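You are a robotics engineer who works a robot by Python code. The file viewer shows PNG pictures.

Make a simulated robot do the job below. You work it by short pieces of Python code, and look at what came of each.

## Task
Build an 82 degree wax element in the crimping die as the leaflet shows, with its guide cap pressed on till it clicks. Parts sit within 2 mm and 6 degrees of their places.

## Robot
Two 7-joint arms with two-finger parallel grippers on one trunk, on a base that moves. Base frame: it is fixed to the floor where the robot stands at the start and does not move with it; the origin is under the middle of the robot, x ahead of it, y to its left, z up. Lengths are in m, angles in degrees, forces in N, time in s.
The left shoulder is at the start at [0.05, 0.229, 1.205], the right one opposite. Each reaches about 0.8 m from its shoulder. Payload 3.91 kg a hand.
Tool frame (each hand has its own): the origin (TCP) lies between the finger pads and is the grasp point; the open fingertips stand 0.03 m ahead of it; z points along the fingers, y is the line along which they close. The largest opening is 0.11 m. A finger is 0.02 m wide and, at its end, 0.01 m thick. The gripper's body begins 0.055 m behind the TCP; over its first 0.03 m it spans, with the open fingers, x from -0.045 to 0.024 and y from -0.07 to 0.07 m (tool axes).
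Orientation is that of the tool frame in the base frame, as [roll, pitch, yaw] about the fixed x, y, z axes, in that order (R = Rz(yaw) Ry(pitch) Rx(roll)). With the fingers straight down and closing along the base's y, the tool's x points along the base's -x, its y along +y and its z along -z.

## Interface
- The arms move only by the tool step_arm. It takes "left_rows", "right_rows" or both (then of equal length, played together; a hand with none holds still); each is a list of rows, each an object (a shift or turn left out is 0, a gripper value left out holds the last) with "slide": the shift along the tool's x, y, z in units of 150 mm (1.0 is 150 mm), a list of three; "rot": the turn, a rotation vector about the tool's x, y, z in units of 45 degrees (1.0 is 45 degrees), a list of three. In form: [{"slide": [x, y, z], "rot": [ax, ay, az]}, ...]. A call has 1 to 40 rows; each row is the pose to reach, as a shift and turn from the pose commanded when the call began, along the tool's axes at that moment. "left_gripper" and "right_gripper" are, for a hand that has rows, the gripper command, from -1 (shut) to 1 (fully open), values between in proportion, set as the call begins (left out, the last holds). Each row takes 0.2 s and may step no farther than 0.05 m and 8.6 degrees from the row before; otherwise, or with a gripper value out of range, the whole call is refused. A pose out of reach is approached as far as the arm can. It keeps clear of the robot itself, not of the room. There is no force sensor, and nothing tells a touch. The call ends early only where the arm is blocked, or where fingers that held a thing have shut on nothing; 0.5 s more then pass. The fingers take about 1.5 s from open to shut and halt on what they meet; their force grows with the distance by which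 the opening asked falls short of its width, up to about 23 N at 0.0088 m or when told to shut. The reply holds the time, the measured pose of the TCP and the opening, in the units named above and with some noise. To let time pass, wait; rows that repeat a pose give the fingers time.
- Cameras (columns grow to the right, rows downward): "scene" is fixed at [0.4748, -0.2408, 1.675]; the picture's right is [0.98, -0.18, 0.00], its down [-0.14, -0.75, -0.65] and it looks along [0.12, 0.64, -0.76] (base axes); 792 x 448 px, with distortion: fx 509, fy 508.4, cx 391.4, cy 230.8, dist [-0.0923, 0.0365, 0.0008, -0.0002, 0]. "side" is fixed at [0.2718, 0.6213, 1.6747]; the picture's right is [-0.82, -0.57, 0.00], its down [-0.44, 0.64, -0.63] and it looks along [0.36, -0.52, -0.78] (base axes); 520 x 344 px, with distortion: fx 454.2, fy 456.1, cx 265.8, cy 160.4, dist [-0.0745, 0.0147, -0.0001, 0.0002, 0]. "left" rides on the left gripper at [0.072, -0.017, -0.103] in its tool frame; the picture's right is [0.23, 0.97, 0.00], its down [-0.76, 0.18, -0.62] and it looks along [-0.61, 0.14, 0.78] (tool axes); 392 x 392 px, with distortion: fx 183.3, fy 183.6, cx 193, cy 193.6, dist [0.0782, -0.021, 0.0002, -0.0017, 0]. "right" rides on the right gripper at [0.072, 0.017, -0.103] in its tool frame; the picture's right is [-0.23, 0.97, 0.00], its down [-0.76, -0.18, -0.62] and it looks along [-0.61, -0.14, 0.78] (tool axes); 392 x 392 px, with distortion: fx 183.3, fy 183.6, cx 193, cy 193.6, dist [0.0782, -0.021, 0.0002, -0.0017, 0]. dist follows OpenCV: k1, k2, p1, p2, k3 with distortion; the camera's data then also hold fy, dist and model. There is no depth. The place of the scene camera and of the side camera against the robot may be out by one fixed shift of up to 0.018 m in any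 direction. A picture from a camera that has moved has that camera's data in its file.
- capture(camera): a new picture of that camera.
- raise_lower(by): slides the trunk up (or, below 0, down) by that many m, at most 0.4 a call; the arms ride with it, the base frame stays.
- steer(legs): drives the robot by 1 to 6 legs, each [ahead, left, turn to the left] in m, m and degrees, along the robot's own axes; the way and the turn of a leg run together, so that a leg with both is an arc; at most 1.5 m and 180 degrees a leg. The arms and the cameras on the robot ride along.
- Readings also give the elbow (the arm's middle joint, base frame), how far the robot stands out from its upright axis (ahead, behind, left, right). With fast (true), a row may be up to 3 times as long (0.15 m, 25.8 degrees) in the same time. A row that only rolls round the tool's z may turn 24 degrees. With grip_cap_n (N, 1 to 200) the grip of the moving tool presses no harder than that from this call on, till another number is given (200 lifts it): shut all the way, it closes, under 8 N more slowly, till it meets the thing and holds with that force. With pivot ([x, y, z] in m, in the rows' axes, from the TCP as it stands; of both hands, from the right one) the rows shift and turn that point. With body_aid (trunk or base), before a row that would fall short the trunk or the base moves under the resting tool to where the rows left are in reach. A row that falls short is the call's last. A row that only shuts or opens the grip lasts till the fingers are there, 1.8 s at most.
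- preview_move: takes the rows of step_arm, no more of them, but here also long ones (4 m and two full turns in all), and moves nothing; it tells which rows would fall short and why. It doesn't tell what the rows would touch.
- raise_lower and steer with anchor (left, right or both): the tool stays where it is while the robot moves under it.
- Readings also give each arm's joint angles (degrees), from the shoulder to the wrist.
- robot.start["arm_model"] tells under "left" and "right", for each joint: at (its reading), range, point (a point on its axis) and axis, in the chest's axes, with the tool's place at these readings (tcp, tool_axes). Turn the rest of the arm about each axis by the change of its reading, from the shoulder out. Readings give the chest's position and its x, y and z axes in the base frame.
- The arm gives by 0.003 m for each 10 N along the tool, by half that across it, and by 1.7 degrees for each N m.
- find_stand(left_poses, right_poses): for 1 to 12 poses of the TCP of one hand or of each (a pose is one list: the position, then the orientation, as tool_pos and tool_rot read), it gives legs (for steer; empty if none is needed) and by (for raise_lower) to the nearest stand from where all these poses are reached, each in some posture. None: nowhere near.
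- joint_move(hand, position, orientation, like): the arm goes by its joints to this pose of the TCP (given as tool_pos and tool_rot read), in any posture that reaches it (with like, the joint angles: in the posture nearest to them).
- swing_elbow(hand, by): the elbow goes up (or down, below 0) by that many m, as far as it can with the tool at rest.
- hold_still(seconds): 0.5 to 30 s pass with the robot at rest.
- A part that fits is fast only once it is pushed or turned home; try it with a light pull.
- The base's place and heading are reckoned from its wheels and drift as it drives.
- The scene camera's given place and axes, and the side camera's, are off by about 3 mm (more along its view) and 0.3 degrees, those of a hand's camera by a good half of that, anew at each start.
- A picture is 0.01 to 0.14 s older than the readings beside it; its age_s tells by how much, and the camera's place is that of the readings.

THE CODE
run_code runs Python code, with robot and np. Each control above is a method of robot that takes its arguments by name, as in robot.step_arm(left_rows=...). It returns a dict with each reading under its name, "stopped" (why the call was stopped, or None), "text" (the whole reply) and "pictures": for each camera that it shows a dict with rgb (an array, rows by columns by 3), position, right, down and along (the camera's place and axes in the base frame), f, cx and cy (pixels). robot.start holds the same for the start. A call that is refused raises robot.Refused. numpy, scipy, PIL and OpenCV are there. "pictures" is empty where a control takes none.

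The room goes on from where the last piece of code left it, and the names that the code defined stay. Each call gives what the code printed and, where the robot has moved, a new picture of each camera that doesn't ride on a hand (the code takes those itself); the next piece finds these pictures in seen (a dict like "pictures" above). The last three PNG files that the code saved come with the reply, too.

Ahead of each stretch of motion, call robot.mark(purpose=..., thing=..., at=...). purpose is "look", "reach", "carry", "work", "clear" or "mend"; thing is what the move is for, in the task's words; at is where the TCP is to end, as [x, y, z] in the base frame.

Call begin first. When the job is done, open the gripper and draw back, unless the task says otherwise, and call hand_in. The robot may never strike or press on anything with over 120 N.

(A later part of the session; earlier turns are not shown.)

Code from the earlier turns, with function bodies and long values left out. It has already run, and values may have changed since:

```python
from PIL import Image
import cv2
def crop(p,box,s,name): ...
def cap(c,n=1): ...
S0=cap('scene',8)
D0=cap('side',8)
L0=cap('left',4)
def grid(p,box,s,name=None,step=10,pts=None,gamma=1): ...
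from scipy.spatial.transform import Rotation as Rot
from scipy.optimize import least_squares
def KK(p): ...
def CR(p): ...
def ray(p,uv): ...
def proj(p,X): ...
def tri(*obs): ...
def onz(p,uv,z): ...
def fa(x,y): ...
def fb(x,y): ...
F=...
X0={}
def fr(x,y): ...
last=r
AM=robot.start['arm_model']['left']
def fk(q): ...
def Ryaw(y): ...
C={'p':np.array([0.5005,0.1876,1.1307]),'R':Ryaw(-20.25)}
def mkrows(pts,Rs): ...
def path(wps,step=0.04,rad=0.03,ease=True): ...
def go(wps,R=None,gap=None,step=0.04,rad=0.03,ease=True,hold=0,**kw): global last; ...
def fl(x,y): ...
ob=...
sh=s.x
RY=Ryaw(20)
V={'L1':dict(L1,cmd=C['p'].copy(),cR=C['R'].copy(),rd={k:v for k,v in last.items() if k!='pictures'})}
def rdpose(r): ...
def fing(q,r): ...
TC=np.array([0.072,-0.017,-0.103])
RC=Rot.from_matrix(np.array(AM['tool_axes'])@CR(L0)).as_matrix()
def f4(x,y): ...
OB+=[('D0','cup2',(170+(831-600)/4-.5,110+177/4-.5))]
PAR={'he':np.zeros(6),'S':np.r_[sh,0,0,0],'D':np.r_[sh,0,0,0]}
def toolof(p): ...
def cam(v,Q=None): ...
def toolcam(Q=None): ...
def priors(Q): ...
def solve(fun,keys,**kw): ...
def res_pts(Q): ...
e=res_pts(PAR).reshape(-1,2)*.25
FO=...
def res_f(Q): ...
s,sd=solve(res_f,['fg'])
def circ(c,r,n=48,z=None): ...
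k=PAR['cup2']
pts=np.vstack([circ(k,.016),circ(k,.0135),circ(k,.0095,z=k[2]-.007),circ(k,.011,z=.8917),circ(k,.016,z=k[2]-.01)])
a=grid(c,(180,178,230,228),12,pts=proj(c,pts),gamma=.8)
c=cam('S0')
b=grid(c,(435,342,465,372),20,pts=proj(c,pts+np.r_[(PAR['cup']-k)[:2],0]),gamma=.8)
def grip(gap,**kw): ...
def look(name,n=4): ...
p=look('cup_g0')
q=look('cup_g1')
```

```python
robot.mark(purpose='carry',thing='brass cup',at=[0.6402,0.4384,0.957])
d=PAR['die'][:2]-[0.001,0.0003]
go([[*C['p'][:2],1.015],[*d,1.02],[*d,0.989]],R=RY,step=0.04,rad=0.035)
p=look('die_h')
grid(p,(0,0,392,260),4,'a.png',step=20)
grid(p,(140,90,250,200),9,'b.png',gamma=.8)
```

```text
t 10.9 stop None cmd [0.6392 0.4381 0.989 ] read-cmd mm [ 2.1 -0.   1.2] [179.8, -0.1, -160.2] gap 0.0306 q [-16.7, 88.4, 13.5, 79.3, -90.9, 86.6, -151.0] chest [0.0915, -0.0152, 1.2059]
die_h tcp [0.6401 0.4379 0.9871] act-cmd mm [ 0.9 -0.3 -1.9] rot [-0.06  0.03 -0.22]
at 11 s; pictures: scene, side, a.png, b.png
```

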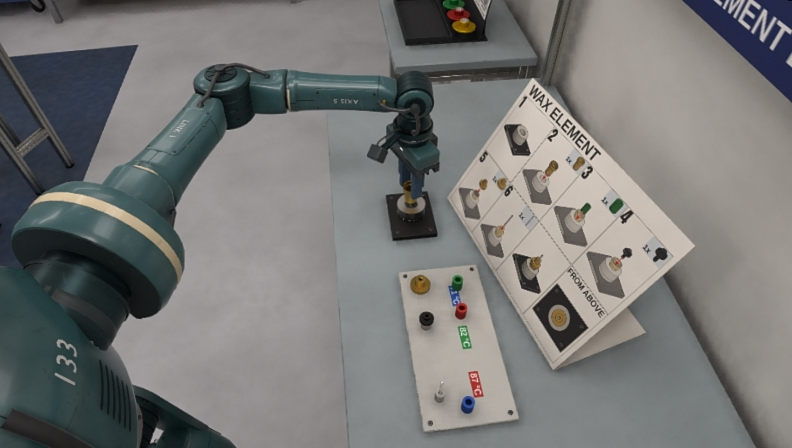

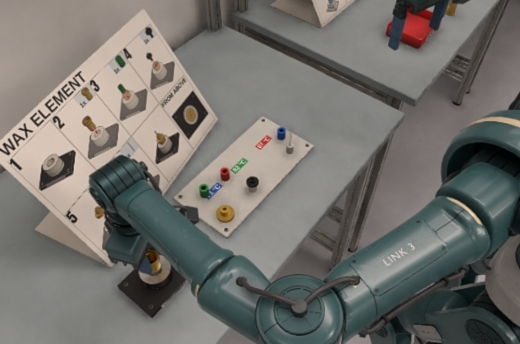

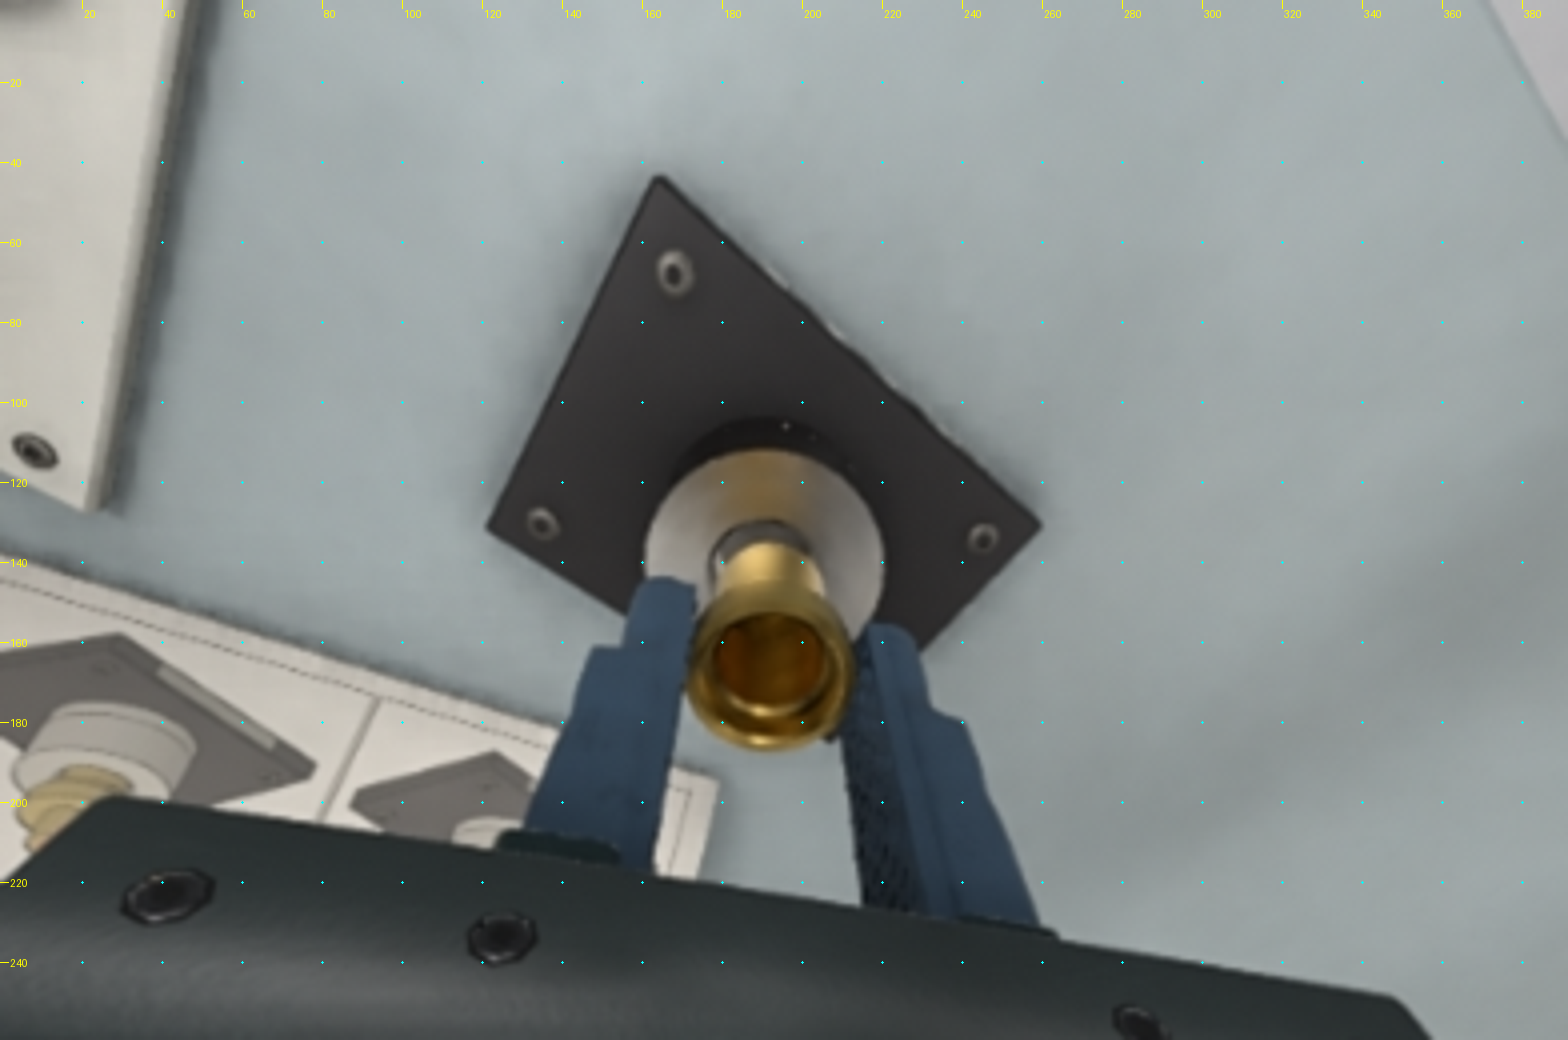

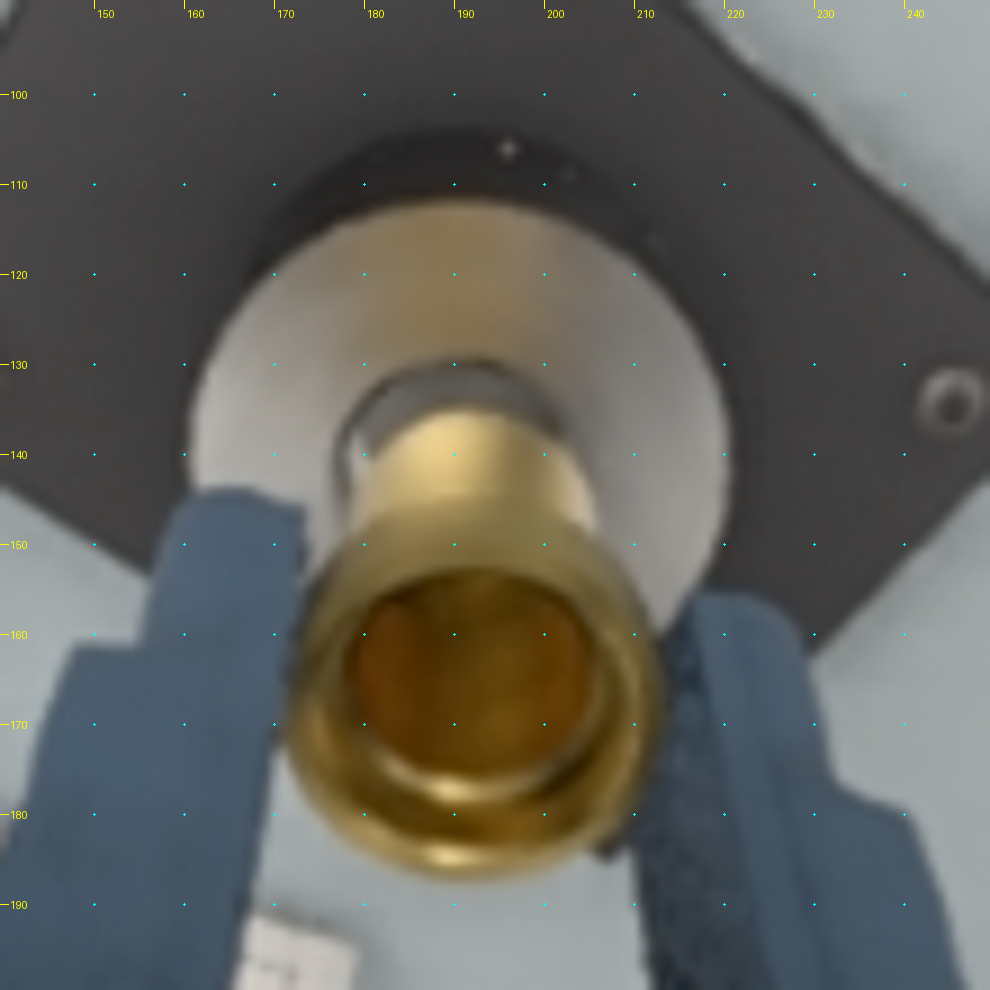

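```python
from scipy.ndimage import map_coordinates,gaussian_filter1d
def snap(img,uv,nr,w=1.5,thr=5):
    ts=np.arange(-w-1,w+1.01,.1);P=uv[:,None,:]+nr[:,None,:]*ts[None,:,None]
    pr=np.stack([map_coordinates(img[:,:,k].astype(float),[P[...,1],P[...,0]],order=3,mode='nearest') for k in range(3)],-1)
    g=np.linalg.norm(gaussian_filter1d(pr,4,axis=1,order=1),axis=-1)*10/np.sqrt(3);g=g[:,10:-10];ts=ts[10:-10];out=[]
    for i in range(len(uv)):
        j=g[i].argmax()
        if 0<j<len(ts)-1 and g[i,j]>thr and 2<uv[i,0]<img.shape[1]-3 and 2<uv[i,1]<img.shape[0]-3:
            a,b,c=g[i,j-1:j+2];out.append(uv[i]+nr[i]*(ts[j]+.05*(a-c)/(a-2*b+c)))
    return np.array(out).reshape(-1,2)
def arc(c,ctr,r,rngs=((-180,180),),w=1.5,thr=5,da=10):
    # angle 0 = side nearest the camera; +90 = picture left for the hand camera
    a0=np.arctan2(*(c['position']-ctr)[1::-1]);a=np.radians(np.concatenate([np.arange(x,y+.1,da) for x,y in rngs]))+a0
    f=lambda a:proj(c,np.array(ctr)+r*np.c_[np.cos(a),np.sin(a),0*a])
    uv=f(a);t=f(a+.01)-f(a-.01);t/=np.linalg.norm(t,axis=1)[:,None]
    return snap(c['rgb'],uv,np.c_[-t[:,1],t[:,0]],w,thr)
def und(c,uv): return np.c_[cv2.undistortPointsIter(np.array(uv,float).reshape(-1,1,2),KK(c),np.array(c['dist']),None,None,(3,50,1e-9))[:,0],np.ones(len(uv))]
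def cres(c,n,ctr,r):
    M=np.c_[c['right'],c['down'],c['along']];o=c['position']
    def f(n):
        d=n@M.T;X=o+d*((ctr[2]-o[2])/d[:,2:]);return np.linalg.norm(X[:,:2]-ctr[:2],axis=1)-r
    e=f(n);h=.05/c['f'];return e/(np.hypot(f(n+[h,0,0])-e,f(n+[0,h,0])-e)/.05)
OB+=[('die_h',k,f4(*v)) for k,v in dict(ds1=(674,274),ds2=(541,524),ds3=(984,539),scr_green=(34,451)).items()]
PAR['v_die_h']=np.zeros(6)
OB=[o for o in OB if o[1] not in('cup','pinhold')];PAR.pop('cup');PH=PAR.pop('pinhold')
s,sd=solve(lambda Q:np.r_[res_pts(Q),priors(Q),res_f(Q)],list(PAR),loss='soft_l1',f_scale=2)
print(PAR['die'],PAR['v_die_h'],PAR['he'],PAR['fg'])
CO=[]  # (view, name of centre, name of [r,dz], normalised points, uv)
def addc(v,k,rk,rngs=((-180,180),),**kw):
    global CO
    c=cam(v);uv=arc(c,PAR[k]+[0,0,PAR[rk][1] if len(PAR[rk])>1 else 0],PAR[rk][0],rngs,**kw)
    CO=[o for o in CO if o[:3]!=(v,k,rk)]
    if len(uv): CO.append((v,k,rk,und(c,uv),uv))
    return uv
def res_c(Q,co=None):
    co=CO if co is None else co
    cs={v:cam(v,Q) for v in set(o[0] for o in co)}
    return np.concatenate([cres(cs[v],n,Q[k]+[0,0,Q[rk][1] if len(Q[rk])>1 else 0],Q[rk][0])/.4 for v,k,rk,n,uv in co])
PAR['r_die']=np.array([.0275]);PAR['r_bore']=np.array([.013])
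def show(vs,k,half=.04,name='a.png',extra=None,size=500,gamma=.8):
    ims=[]
    for v in vs:
        c=cam(v);X=PAR[k] if isinstance(k,str) else k;u=proj(c,X)[0].round().astype(int);h=int(np.ceil(half*c['f']/((X-c['position'])@c['along'])))
        pts=[o[4] for o in CO if o[0]==v] if extra is None else [proj(c,extra)]
        ims.append(np.array(grid(c,(u[0]-h,u[1]-h,u[0]+h,u[1]+h),size/2/h+1e-6,pts=np.vstack(pts) if pts else None,gamma=gamma)))
    n=3 if size<=520 else 2
    while len(ims)>n and len(ims)%n: ims.append(ims[0]*0)
    Image.fromarray(np.vstack([np.hstack(ims[i:i+n]) for i in range(0,len(ims),n)])).save(name)
def BA(): return solve(lambda Q:np.r_[res_pts(Q),priors(Q),res_f(Q),res_c(Q)],list(PAR),loss='soft_l1',f_scale=1.5)
for v in ['S0','D0']: addc(v,'die','r_die',[(-150,150)],da=15)
addc('L1','die','r_die',[(-130,110)],da=15)
addc('die_h','die','r_die',[(-125,85)]);addc('die_h','die','r_bore',[(-50,80)])
s,sd=BA()
for k in ['die','r_die','r_bore','he','fg','v_die_h']: print(k,PAR[k],sd[k])
print(np.mean([PAR['ds%d'%i] for i in (1,2,3,4)],0))
show(['S0','D0','L1','die_h'],'die')
c=cam('die_h');print(c['t'])
# held cup
zr=c['t'][2]-(0.9441-PAR['cup2'][2]);zb=zr-.0355
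def fitc(c,ctr,r,rngs,fixr=False,**kw):
    x=np.r_[ctr[:2],r]
    for it in range(2):
        uv=arc(c,np.r_[x[:2],ctr[2]],x[2],rngs,**kw);n=und(c,uv)
        s=least_squares(lambda x:np.r_[cres(c,n,np.r_[x[:2],ctr[2]],x[2]),(x[2]-r)*(1e6 if fixr else 0)],x,x_scale=1e-3,loss='soft_l1',f_scale=.3);x=s.x
    print('  circle',np.round(x*1e3,2),'z',round(ctr[2],4),'n',len(uv),'rms',np.sqrt((s.fun**2).mean()).round(2));return x,uv
x1,u1=fitc(c,np.r_[c['t'][:2],zr],.016,[(110,250)])
x2,u2=fitc(c,np.r_[c['t'][:2],zb],.0115,[(-60,60)])
grid(c,(160,110,225,195),12,'b.png',pts=np.vstack([u1,u2,proj(c,circ(PAR['die'],.0115,z=zb)),proj(c,circ(PAR['die'],.016,z=zr))]))
```

```text
[0.6415 0.4381 0.9248] [-0.0002  0.0002  0.0001  0.      0.      0.0002] [-0.0032  0.001  -0.0005 -0.0038 -0.0002 -0.0018] [-0.0003  0.0001  0.0261  0.0095  0.0013]
die [0.6419 0.4376 0.9247] [0.001  0.0008 0.0021]
r_die [0.0281] [0.0001]
r_bore [0.0136] [0.0002]
he [-0.0029  0.0011 -0.0005 -0.003  -0.0005 -0.0015] [0.0011 0.0007 0.002  0.0016 0.0018 0.0013]
fg [-0.0001  0.0001  0.0261  0.0095  0.0013] [0.0011 0.0007 0.0021 0.0001 0.0002]
v_die_h [-0.0001  0.0002  0.0002  0.0001  0.0001  0.0001] [0.0004 0.0004 0.0004 0.0008 0.0008 0.0008]
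[0.6416 0.4371 0.8977]
[0.64   0.4381 0.9873]
  circle [641.47 437.54  15.64] z 0.9712 n 11 rms 0.51
  circle [640.87 438.67  12.06] z 0.9357 n 12 rms 0.08
at 11 s; pictures: a.png, b.png
```

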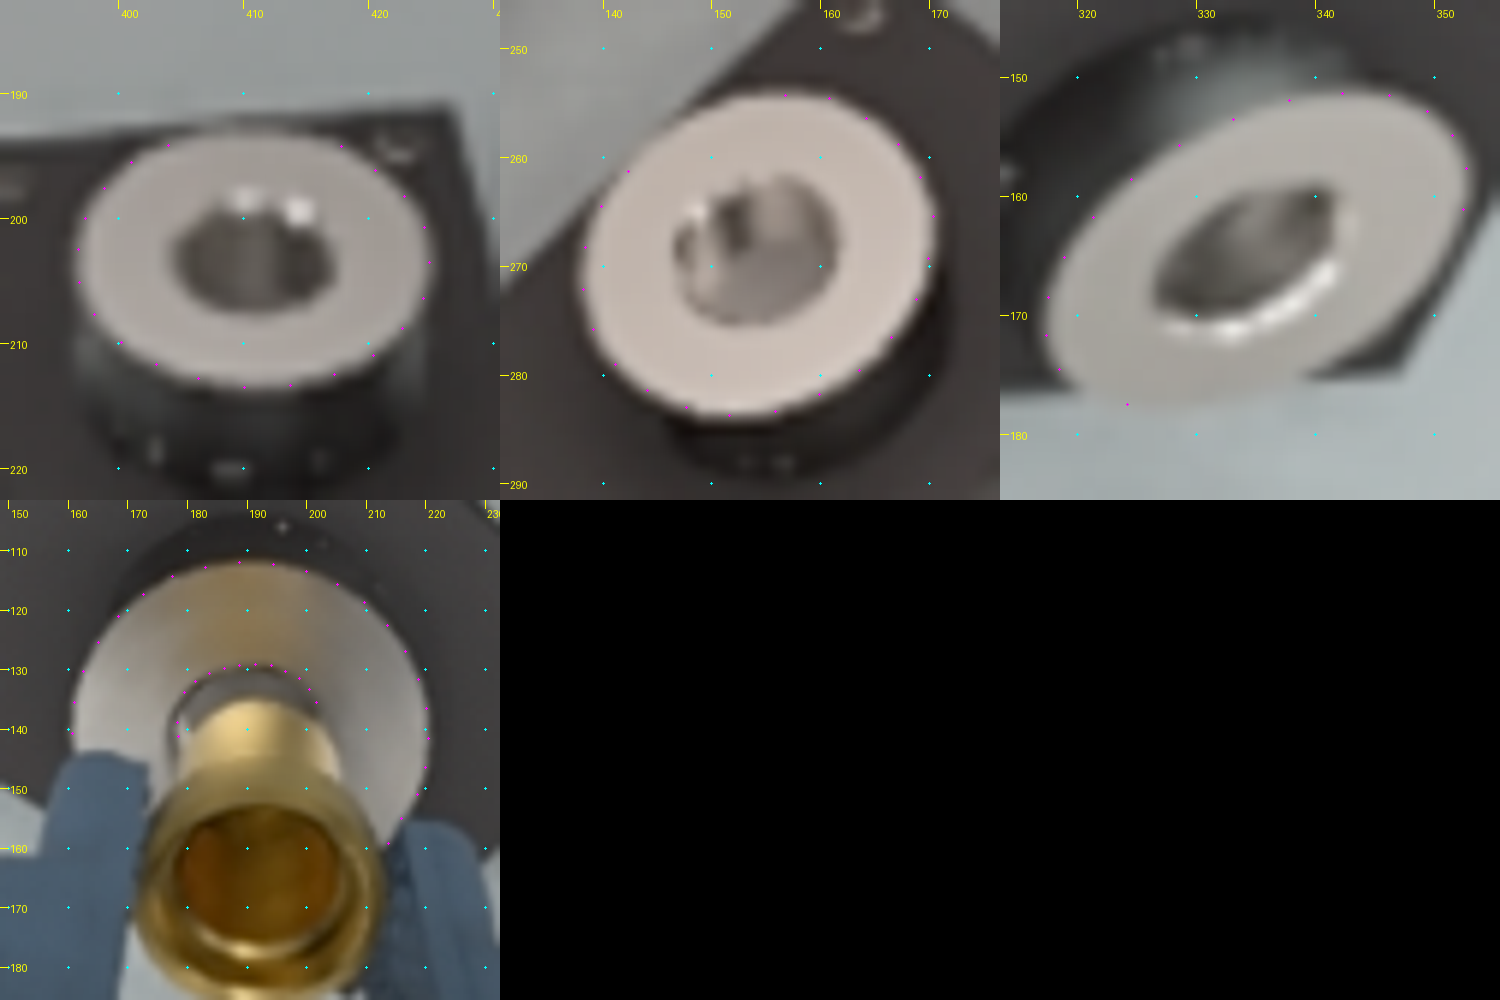

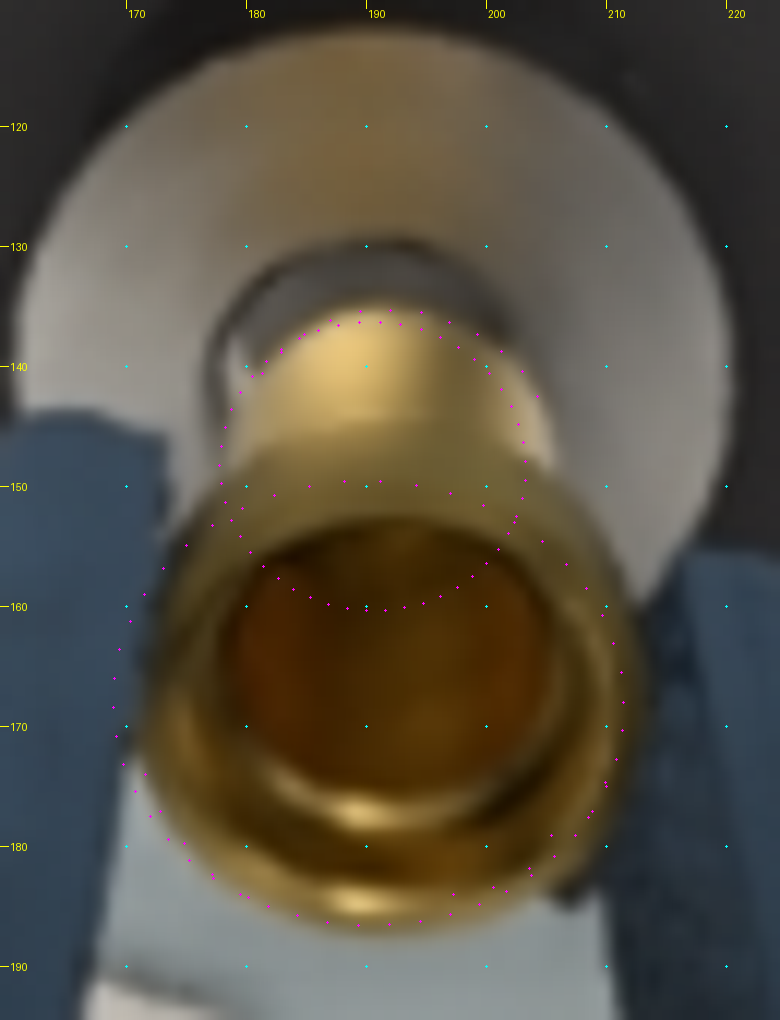

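```python
robot.mark(purpose='carry',thing='brass cup',at=[0.6414,0.437,0.957])
xy=C['p'][:2]+[0.0013,-0.0012]
go([[*xy,0.982],[*xy,0.959]],step=0.007,rad=0.003)
p=look('cup_in')
Image.fromarray(np.hstack([grid(x,(140,100,250,210),7,gamma=.8) for x in (V['die_h'],p)])).save('a.png')
def fixed(name,X=None,half=.05):
    V['S_'+name]=cap('scene',4);V['D_'+name]=cap('side',4)
    show(['S_'+name,'D_'+name],PAR['die']+[0,0,.02] if X is None else X,half,'c.png',size=700)
fixed('cup_in')
```

```text
t 12.5 stop None cmd [0.6405 0.4369 0.959 ] read-cmd mm [1.3 1.  0.5] [179.9, 0.0, -160.2] gap 0.0306 q [-23.0, 93.3, 8.5, 78.4, -84.0, 76.4, -151.4] chest [0.0914, -0.0151, 1.2059]
cup_in tcp [0.6394 0.438  0.9591] act-cmd mm [-1.1  1.1  0.1] rot [ 0.02  0.01 -0.26]
at 12 s; pictures: scene, side, a.png, c.png
```

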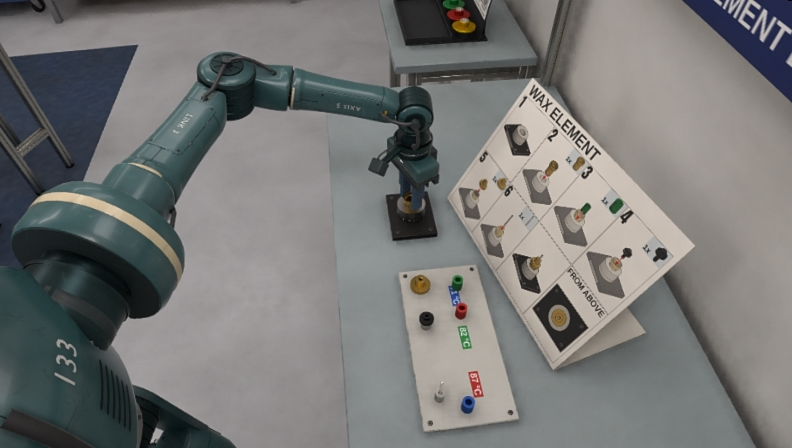

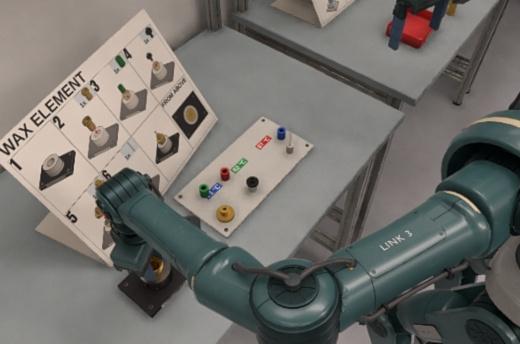

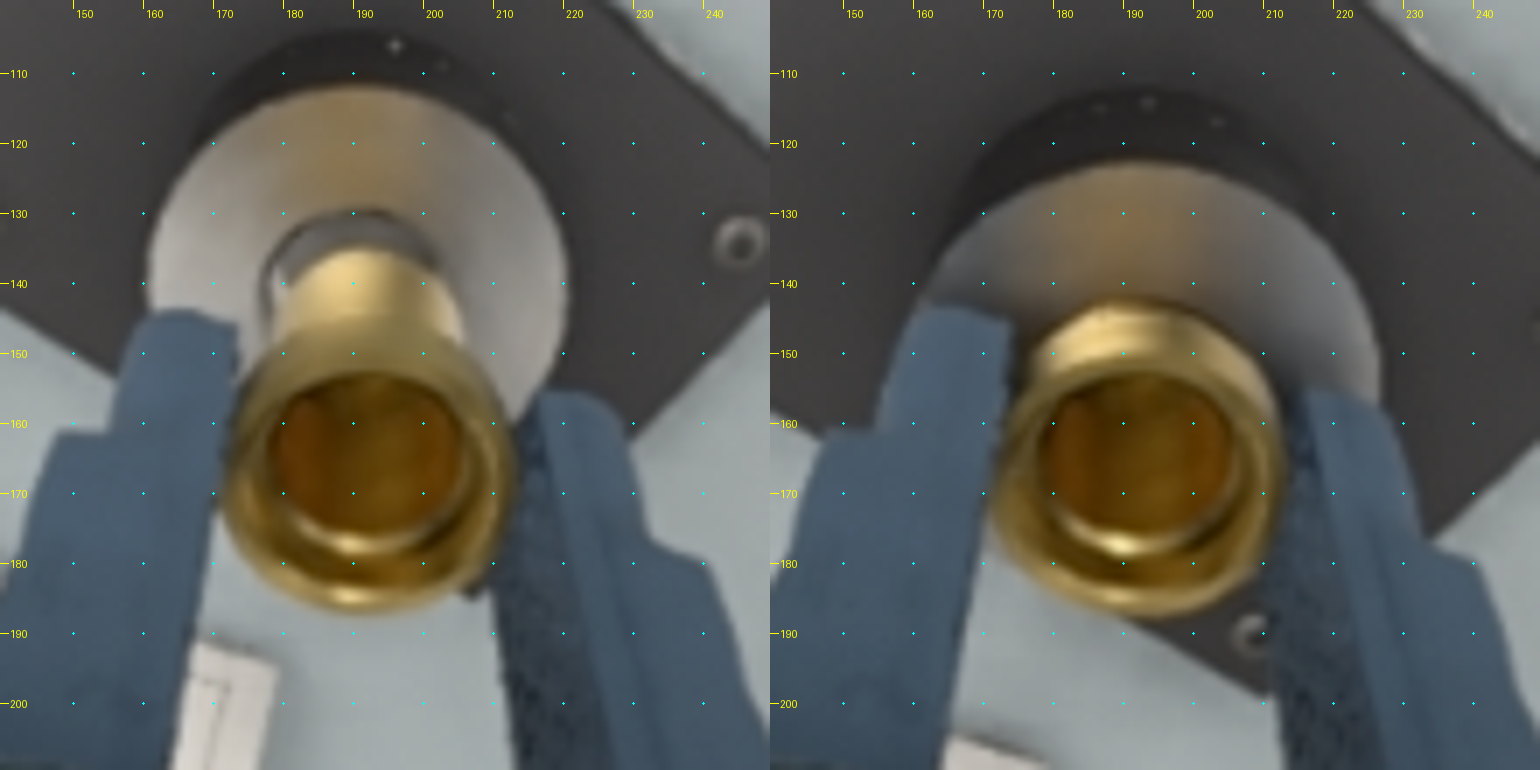

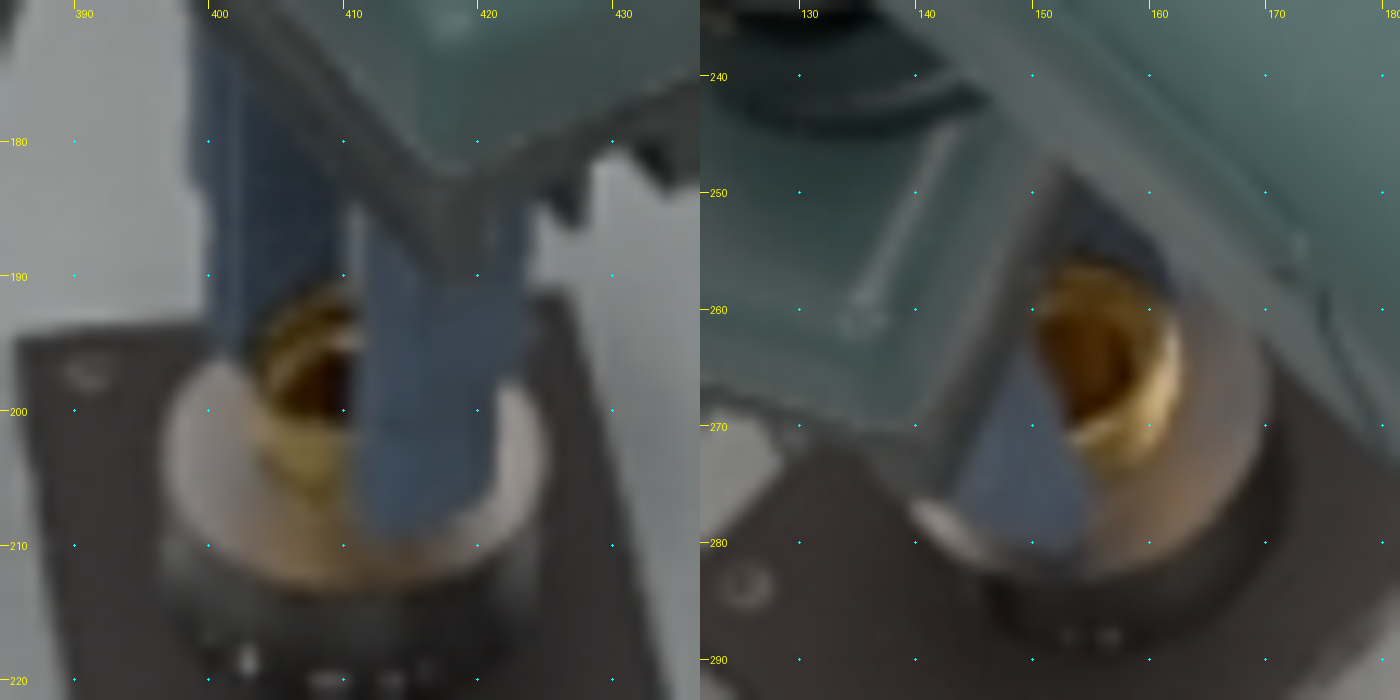

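```python
def blob(c,X,r=.0016):
    # centre of a dark screw socket near the predicted place
    u=proj(c,X)[0];g=cv2.GaussianBlur(c['rgb'].astype(np.float32).mean(2),(0,0),.5)
    if not(5<u[0]<387 and 5<u[1]<387): return None
    ri=np.vstack([proj(c,circ(X,r*k,16)) for k in(.2,.6)])-u;ro=proj(c,circ(X,r*1.85,24))-u
    f=lambda q:map_coordinates(g,(q+ri).T[::-1],order=1).mean()-np.mean(np.sort(map_coordinates(g,(q+ro).T[::-1],order=1))[:18])
    for span,st in((3,.5),(.5,.1)):
        cand=[u+[a,b] for a in np.arange(-span,span+1e-6,st) for b in np.arange(-span,span+1e-6,st)];e=[f(q) for q in cand];u=cand[int(np.argmin(e))]
    return u,min(e)
def addpts(v,ks):
    global OB
    PAR.setdefault('v_'+v,np.zeros(6));c=cam(v);OB=[o for o in OB if not(o[0]==v and o[1] in ks)]
    for k in ks:
        b=blob(c,PAR[k])
        if b and b[1]<-8: OB.append((v,k,b[0]));print(' ',v,k,b[0].round(1),(b[0]-proj(c,PAR[k])[0]).round(1),round(float(b[1])))
def fkw(r):
    f,Rf=fk(r['left_joint angles']);A=np.array(r['chest axes']).T;return np.array(r['chest position'])+A@f
def tmean(p): return (toolof(p)[0]+np.array(p['rd']['left_tool_pos']))/2
def priors(Q):
    o=[Q['he']/np.r_[[.002]*3,[.003]*3]]
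    for k in 'SD': o.append(Q[k]/np.r_[[.012]*3,[.008]*3])
    for k in Q:
        if k.startswith('v_'):
            p=V[k[2:]]
            if 'dm' not in p: p['dm']=np.r_[tmean(p)-toolof(p)[0],0,0,0]
            o.append((Q[k]-p['dm'])/np.r_[[.0006]*3,[.0006]*3])
    return np.concatenate(o)
addpts('cup_in',['ds1','ds2','ds3','ds4','scr_green']);addpts('die_h',['ds1','ds2','ds3','scr_green'])
BA();addc('cup_in','die','r_die',[(-100,60)])
s,sd=BA()
for k in ['die','r_die','he','fg','cup2','green']: print(k,PAR[k],sd[k])
def table(vs):
    for v in vs:
        p=V[v];t=cam(v)['t'];print(v,'fit',t,'| minus cmd: fit',((t-p['cmd'])*1e3).round(1),'cam',((toolof(p)[0]-p['cmd'])*1e3).round(1),'read',((p['rd']['left_tool_pos']-p['cmd'])*1e3).round(1),'fk',((fkw(p['rd'])-p['cmd'])*1e3).round(1))
table(['L1','cup_h','cup_h2','cup_g1','die_h','cup_in'])
grid(V['cup_in'],(0,0,392,260),4,'a.png',step=20,pts=[o[2] for o in OB if o[0]=='cup_in'])
```

```text
cup_in ds1 [166.1  71.6] [ 2.4 -1.3] -36
  cup_in ds2 [129. 142.] [1.9 0.1] -26
  cup_in ds3 [254. 146.] [2.3 0.2] -24
  cup_in ds4 [209.5 190.9] [2.2 0.4] -11
  die_h ds1 [168.  68.] [0. 0.] -37
  die_h ds2 [135.  131.1] [0.2 0.6] -19
  die_h ds3 [245.5 134.8] [0.  0.6] -18
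  die_h scr_green [  7.  112.5] [-1.   0.3] -39
die [0.6418 0.4389 0.9258] [0.0011 0.001  0.0021]
r_die [0.0282] [0.0001]
he [-0.0028  0.0013 -0.0004 -0.0058 -0.0004 -0.0022] [0.0012 0.0009 0.002  0.0018 0.0019 0.0014]
fg [0.0001 0.0007 0.0261 0.0095 0.0013] [0.0011 0.0009 0.0021 0.0001 0.0002]
cup2 [0.6938 0.1596 0.9284] [0.0012 0.001  0.0022]
green [0.6874 0.2485 0.916 ] [0.0012 0.001  0.0022]
L1 fit [0.5011 0.1877 1.1304] | minus cmd: fit [ 0.6  0.1 -0.3] cam [ 0.8 -0.4 -0.7] read [0. 0. 0.] fk [ 1.1 -1.  -0.4]
cup_h fit [0.6335 0.0976 0.9842] | minus cmd: fit [ 1.1 -0.9 -0.8] cam [ 0.6 -1.  -1.5] read [ 1.8 -1.1 -1.7] fk [ 0.8 -1.5 -1.5]
cup_h2 fit [0.6923 0.1552 0.9687] | minus cmd: fit [ 0.8 -0.8 -0.3] cam [ 0.9 -0.1 -0.7] read [0.7 0.  0.9] fk [ 0.8 -1.8 -0.9]
cup_g1 fit [0.6939 0.1602 0.9441] | minus cmd: fit [ 1.3  1.  -0.7] cam [ 1.3  1.  -0.7] read [ 1.6  0.4 -1. ] fk [ 0.7 -0.1 -0.9]
die_h fit [0.6401 0.4387 0.9884] | minus cmd: fit [ 0.9  0.6 -0.6] cam [ 0.9 -0.3 -1.9] read [ 2.1 -0.   1.2] fk [ 0.9  0.9 -0.9]
cup_in fit [0.6412 0.4375 0.9593] | minus cmd: fit [0.7 0.6 0.3] cam [-1.1  1.1  0.1] read [1.3 1.  0.5] fk [ 0.7  1.3 -0.1]
at 12 s; pictures: a.png
```

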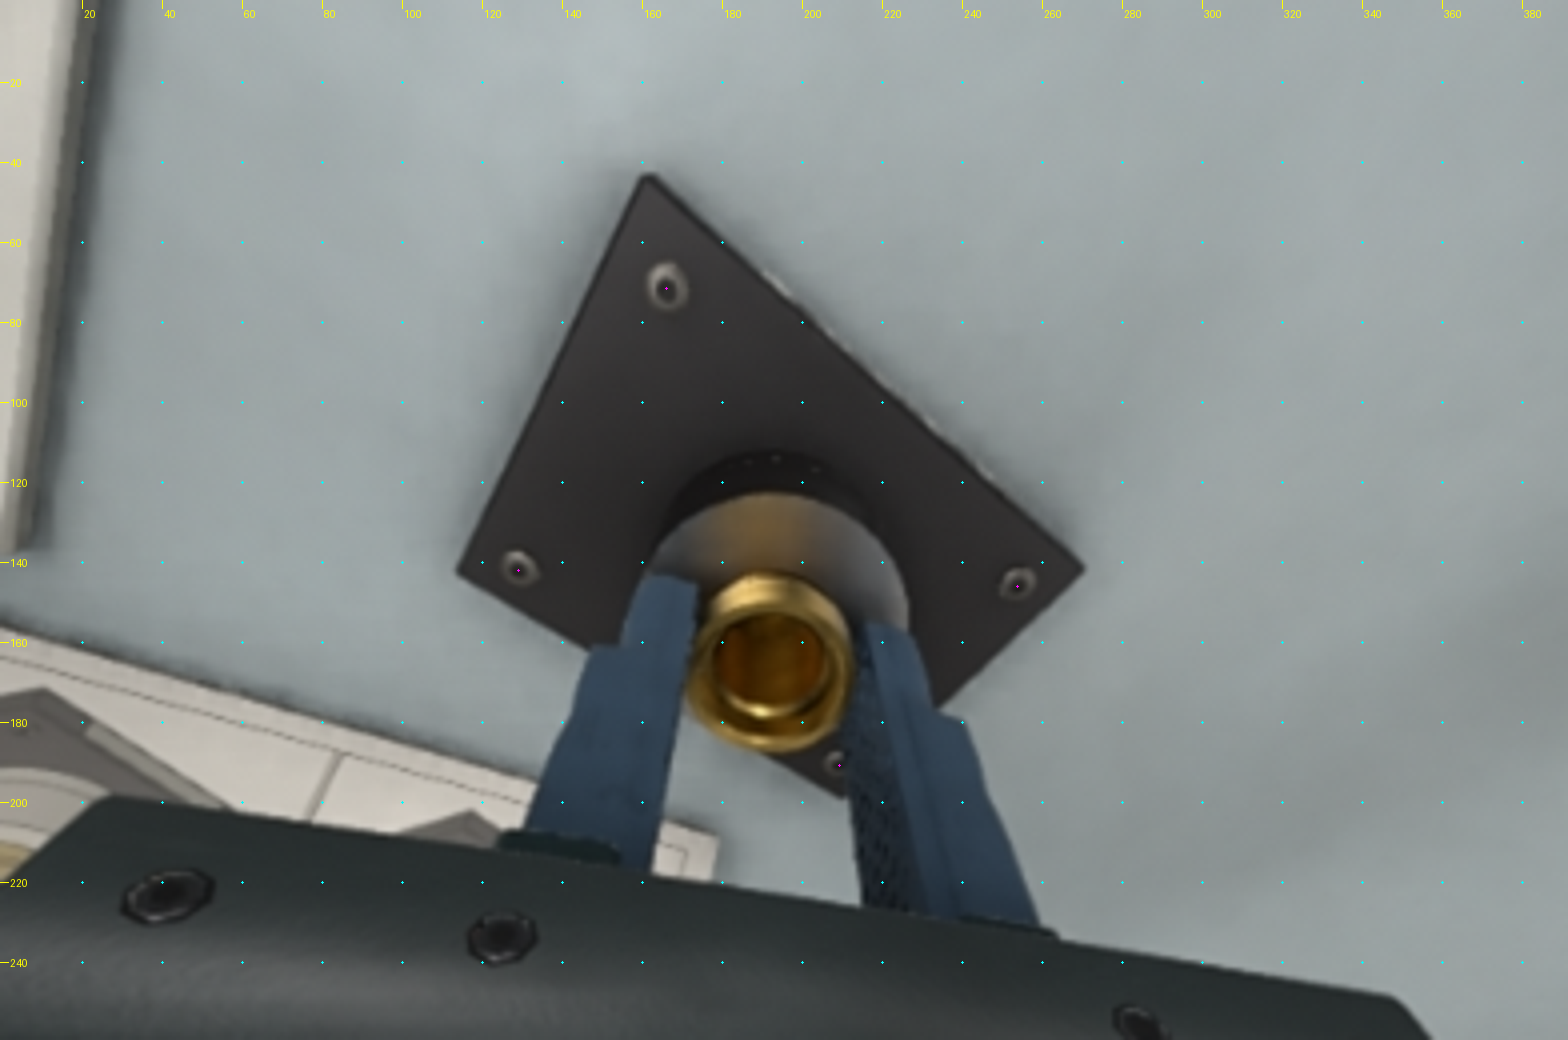

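```python
def tmean(p): return .125*(toolof(p)[0]+np.array(p['rd']['left_tool_pos']))+.75*fkw(p['rd'])
for p in V.values(): p.pop('dm',None)
def priors(Q):
    o=[Q['he']/np.r_[[.002]*3,[.003]*3]]
    for k in 'SD': o.append(Q[k]/np.r_[[.012]*3,[.008]*3])
    for k in Q:
        if k.startswith('v_'):
            p=V[k[2:]]
            if 'dm' not in p: p['dm']=np.r_[tmean(p)-toolof(p)[0],0,0,0]
            o.append((Q[k]-p['dm'])/np.r_[[.0004]*3,[.0006]*3])
    o.append(Q['fg'][:2]/.0003);o.append([(Q['fg'][2]-.0262)/.0002])
    return np.concatenate(o)
def look(name,n=4):
    cap('left',1)
    p=cap('left',n);p['cmd']=C['p'].copy();p['cR']=C['R'].copy();p['rd']={k:v for k,v in last.items() if k!='pictures'};V[name]=p
    t,R=toolof(p);p['dm']=np.r_[tmean(p)-t,0,0,0];PAR['v_'+name]=p['dm'].copy()
    print(name,'tcp',tmean(p),'fk-cmd mm',np.round((fkw(p['rd'])-p['cmd'])*1e3,1),'rot',Rot.from_matrix(R@p['cR'].T).as_rotvec(degrees=True).round(2));return p
robot.mark(purpose='clear',thing='brass cup',at=[0.641,0.4375,0.99])
grip(0.042)
p=look('cup_rel')
g=PAR['green'][:2]-[0.0008,0]
robot.mark(purpose='reach',thing='green 82 degree wax pellet',at=[*g,0.936])
go([[*C['p'][:2],1.01],[*g,1.0],[*g,0.957]],step=0.04,rad=0.025)
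q=look('gr_h')
Image.fromarray(np.hstack([grid(x,(140,100,250,210),7,gamma=.8) for x in (V['cup_in'],p)])).save('a.png')
grid(q,(0,0,392,260),4,'b.png',step=20)
fixed('cup_done')
```

```text
t 13.0 stop None cmd [0.6405 0.4369 0.959 ] read-cmd mm [1.4 1.  0.5] [179.9, 0.0, -160.2] gap 0.0415 q [-23.1, 93.3, 8.5, 78.4, -83.9, 76.4, -151.4] chest [0.0913, -0.0151, 1.2059]
cup_rel tcp [0.6407 0.4381 0.9586] fk-cmd mm [ 0.2  1.2 -0.7] rot [ 0.01  0.01 -0.26]
t 15.3 stop None cmd [0.6866 0.2485 0.957 ] read-cmd mm [ 2.2 -0.8 -0.5] [179.9, 0.0, -160.2] gap 0.0415 q [-55.3, 123.2, 25.5, 84.6, -65.3, 59.7, -129.5] chest [0.0916, -0.016, 1.2062]
gr_h tcp [0.6878 0.248  0.9573] fk-cmd mm [ 1.1 -0.5  0.7] rot [ 0.02 -0.04 -0.19]
at 15 s; pictures: scene, side, a.png, b.png, c.png
```

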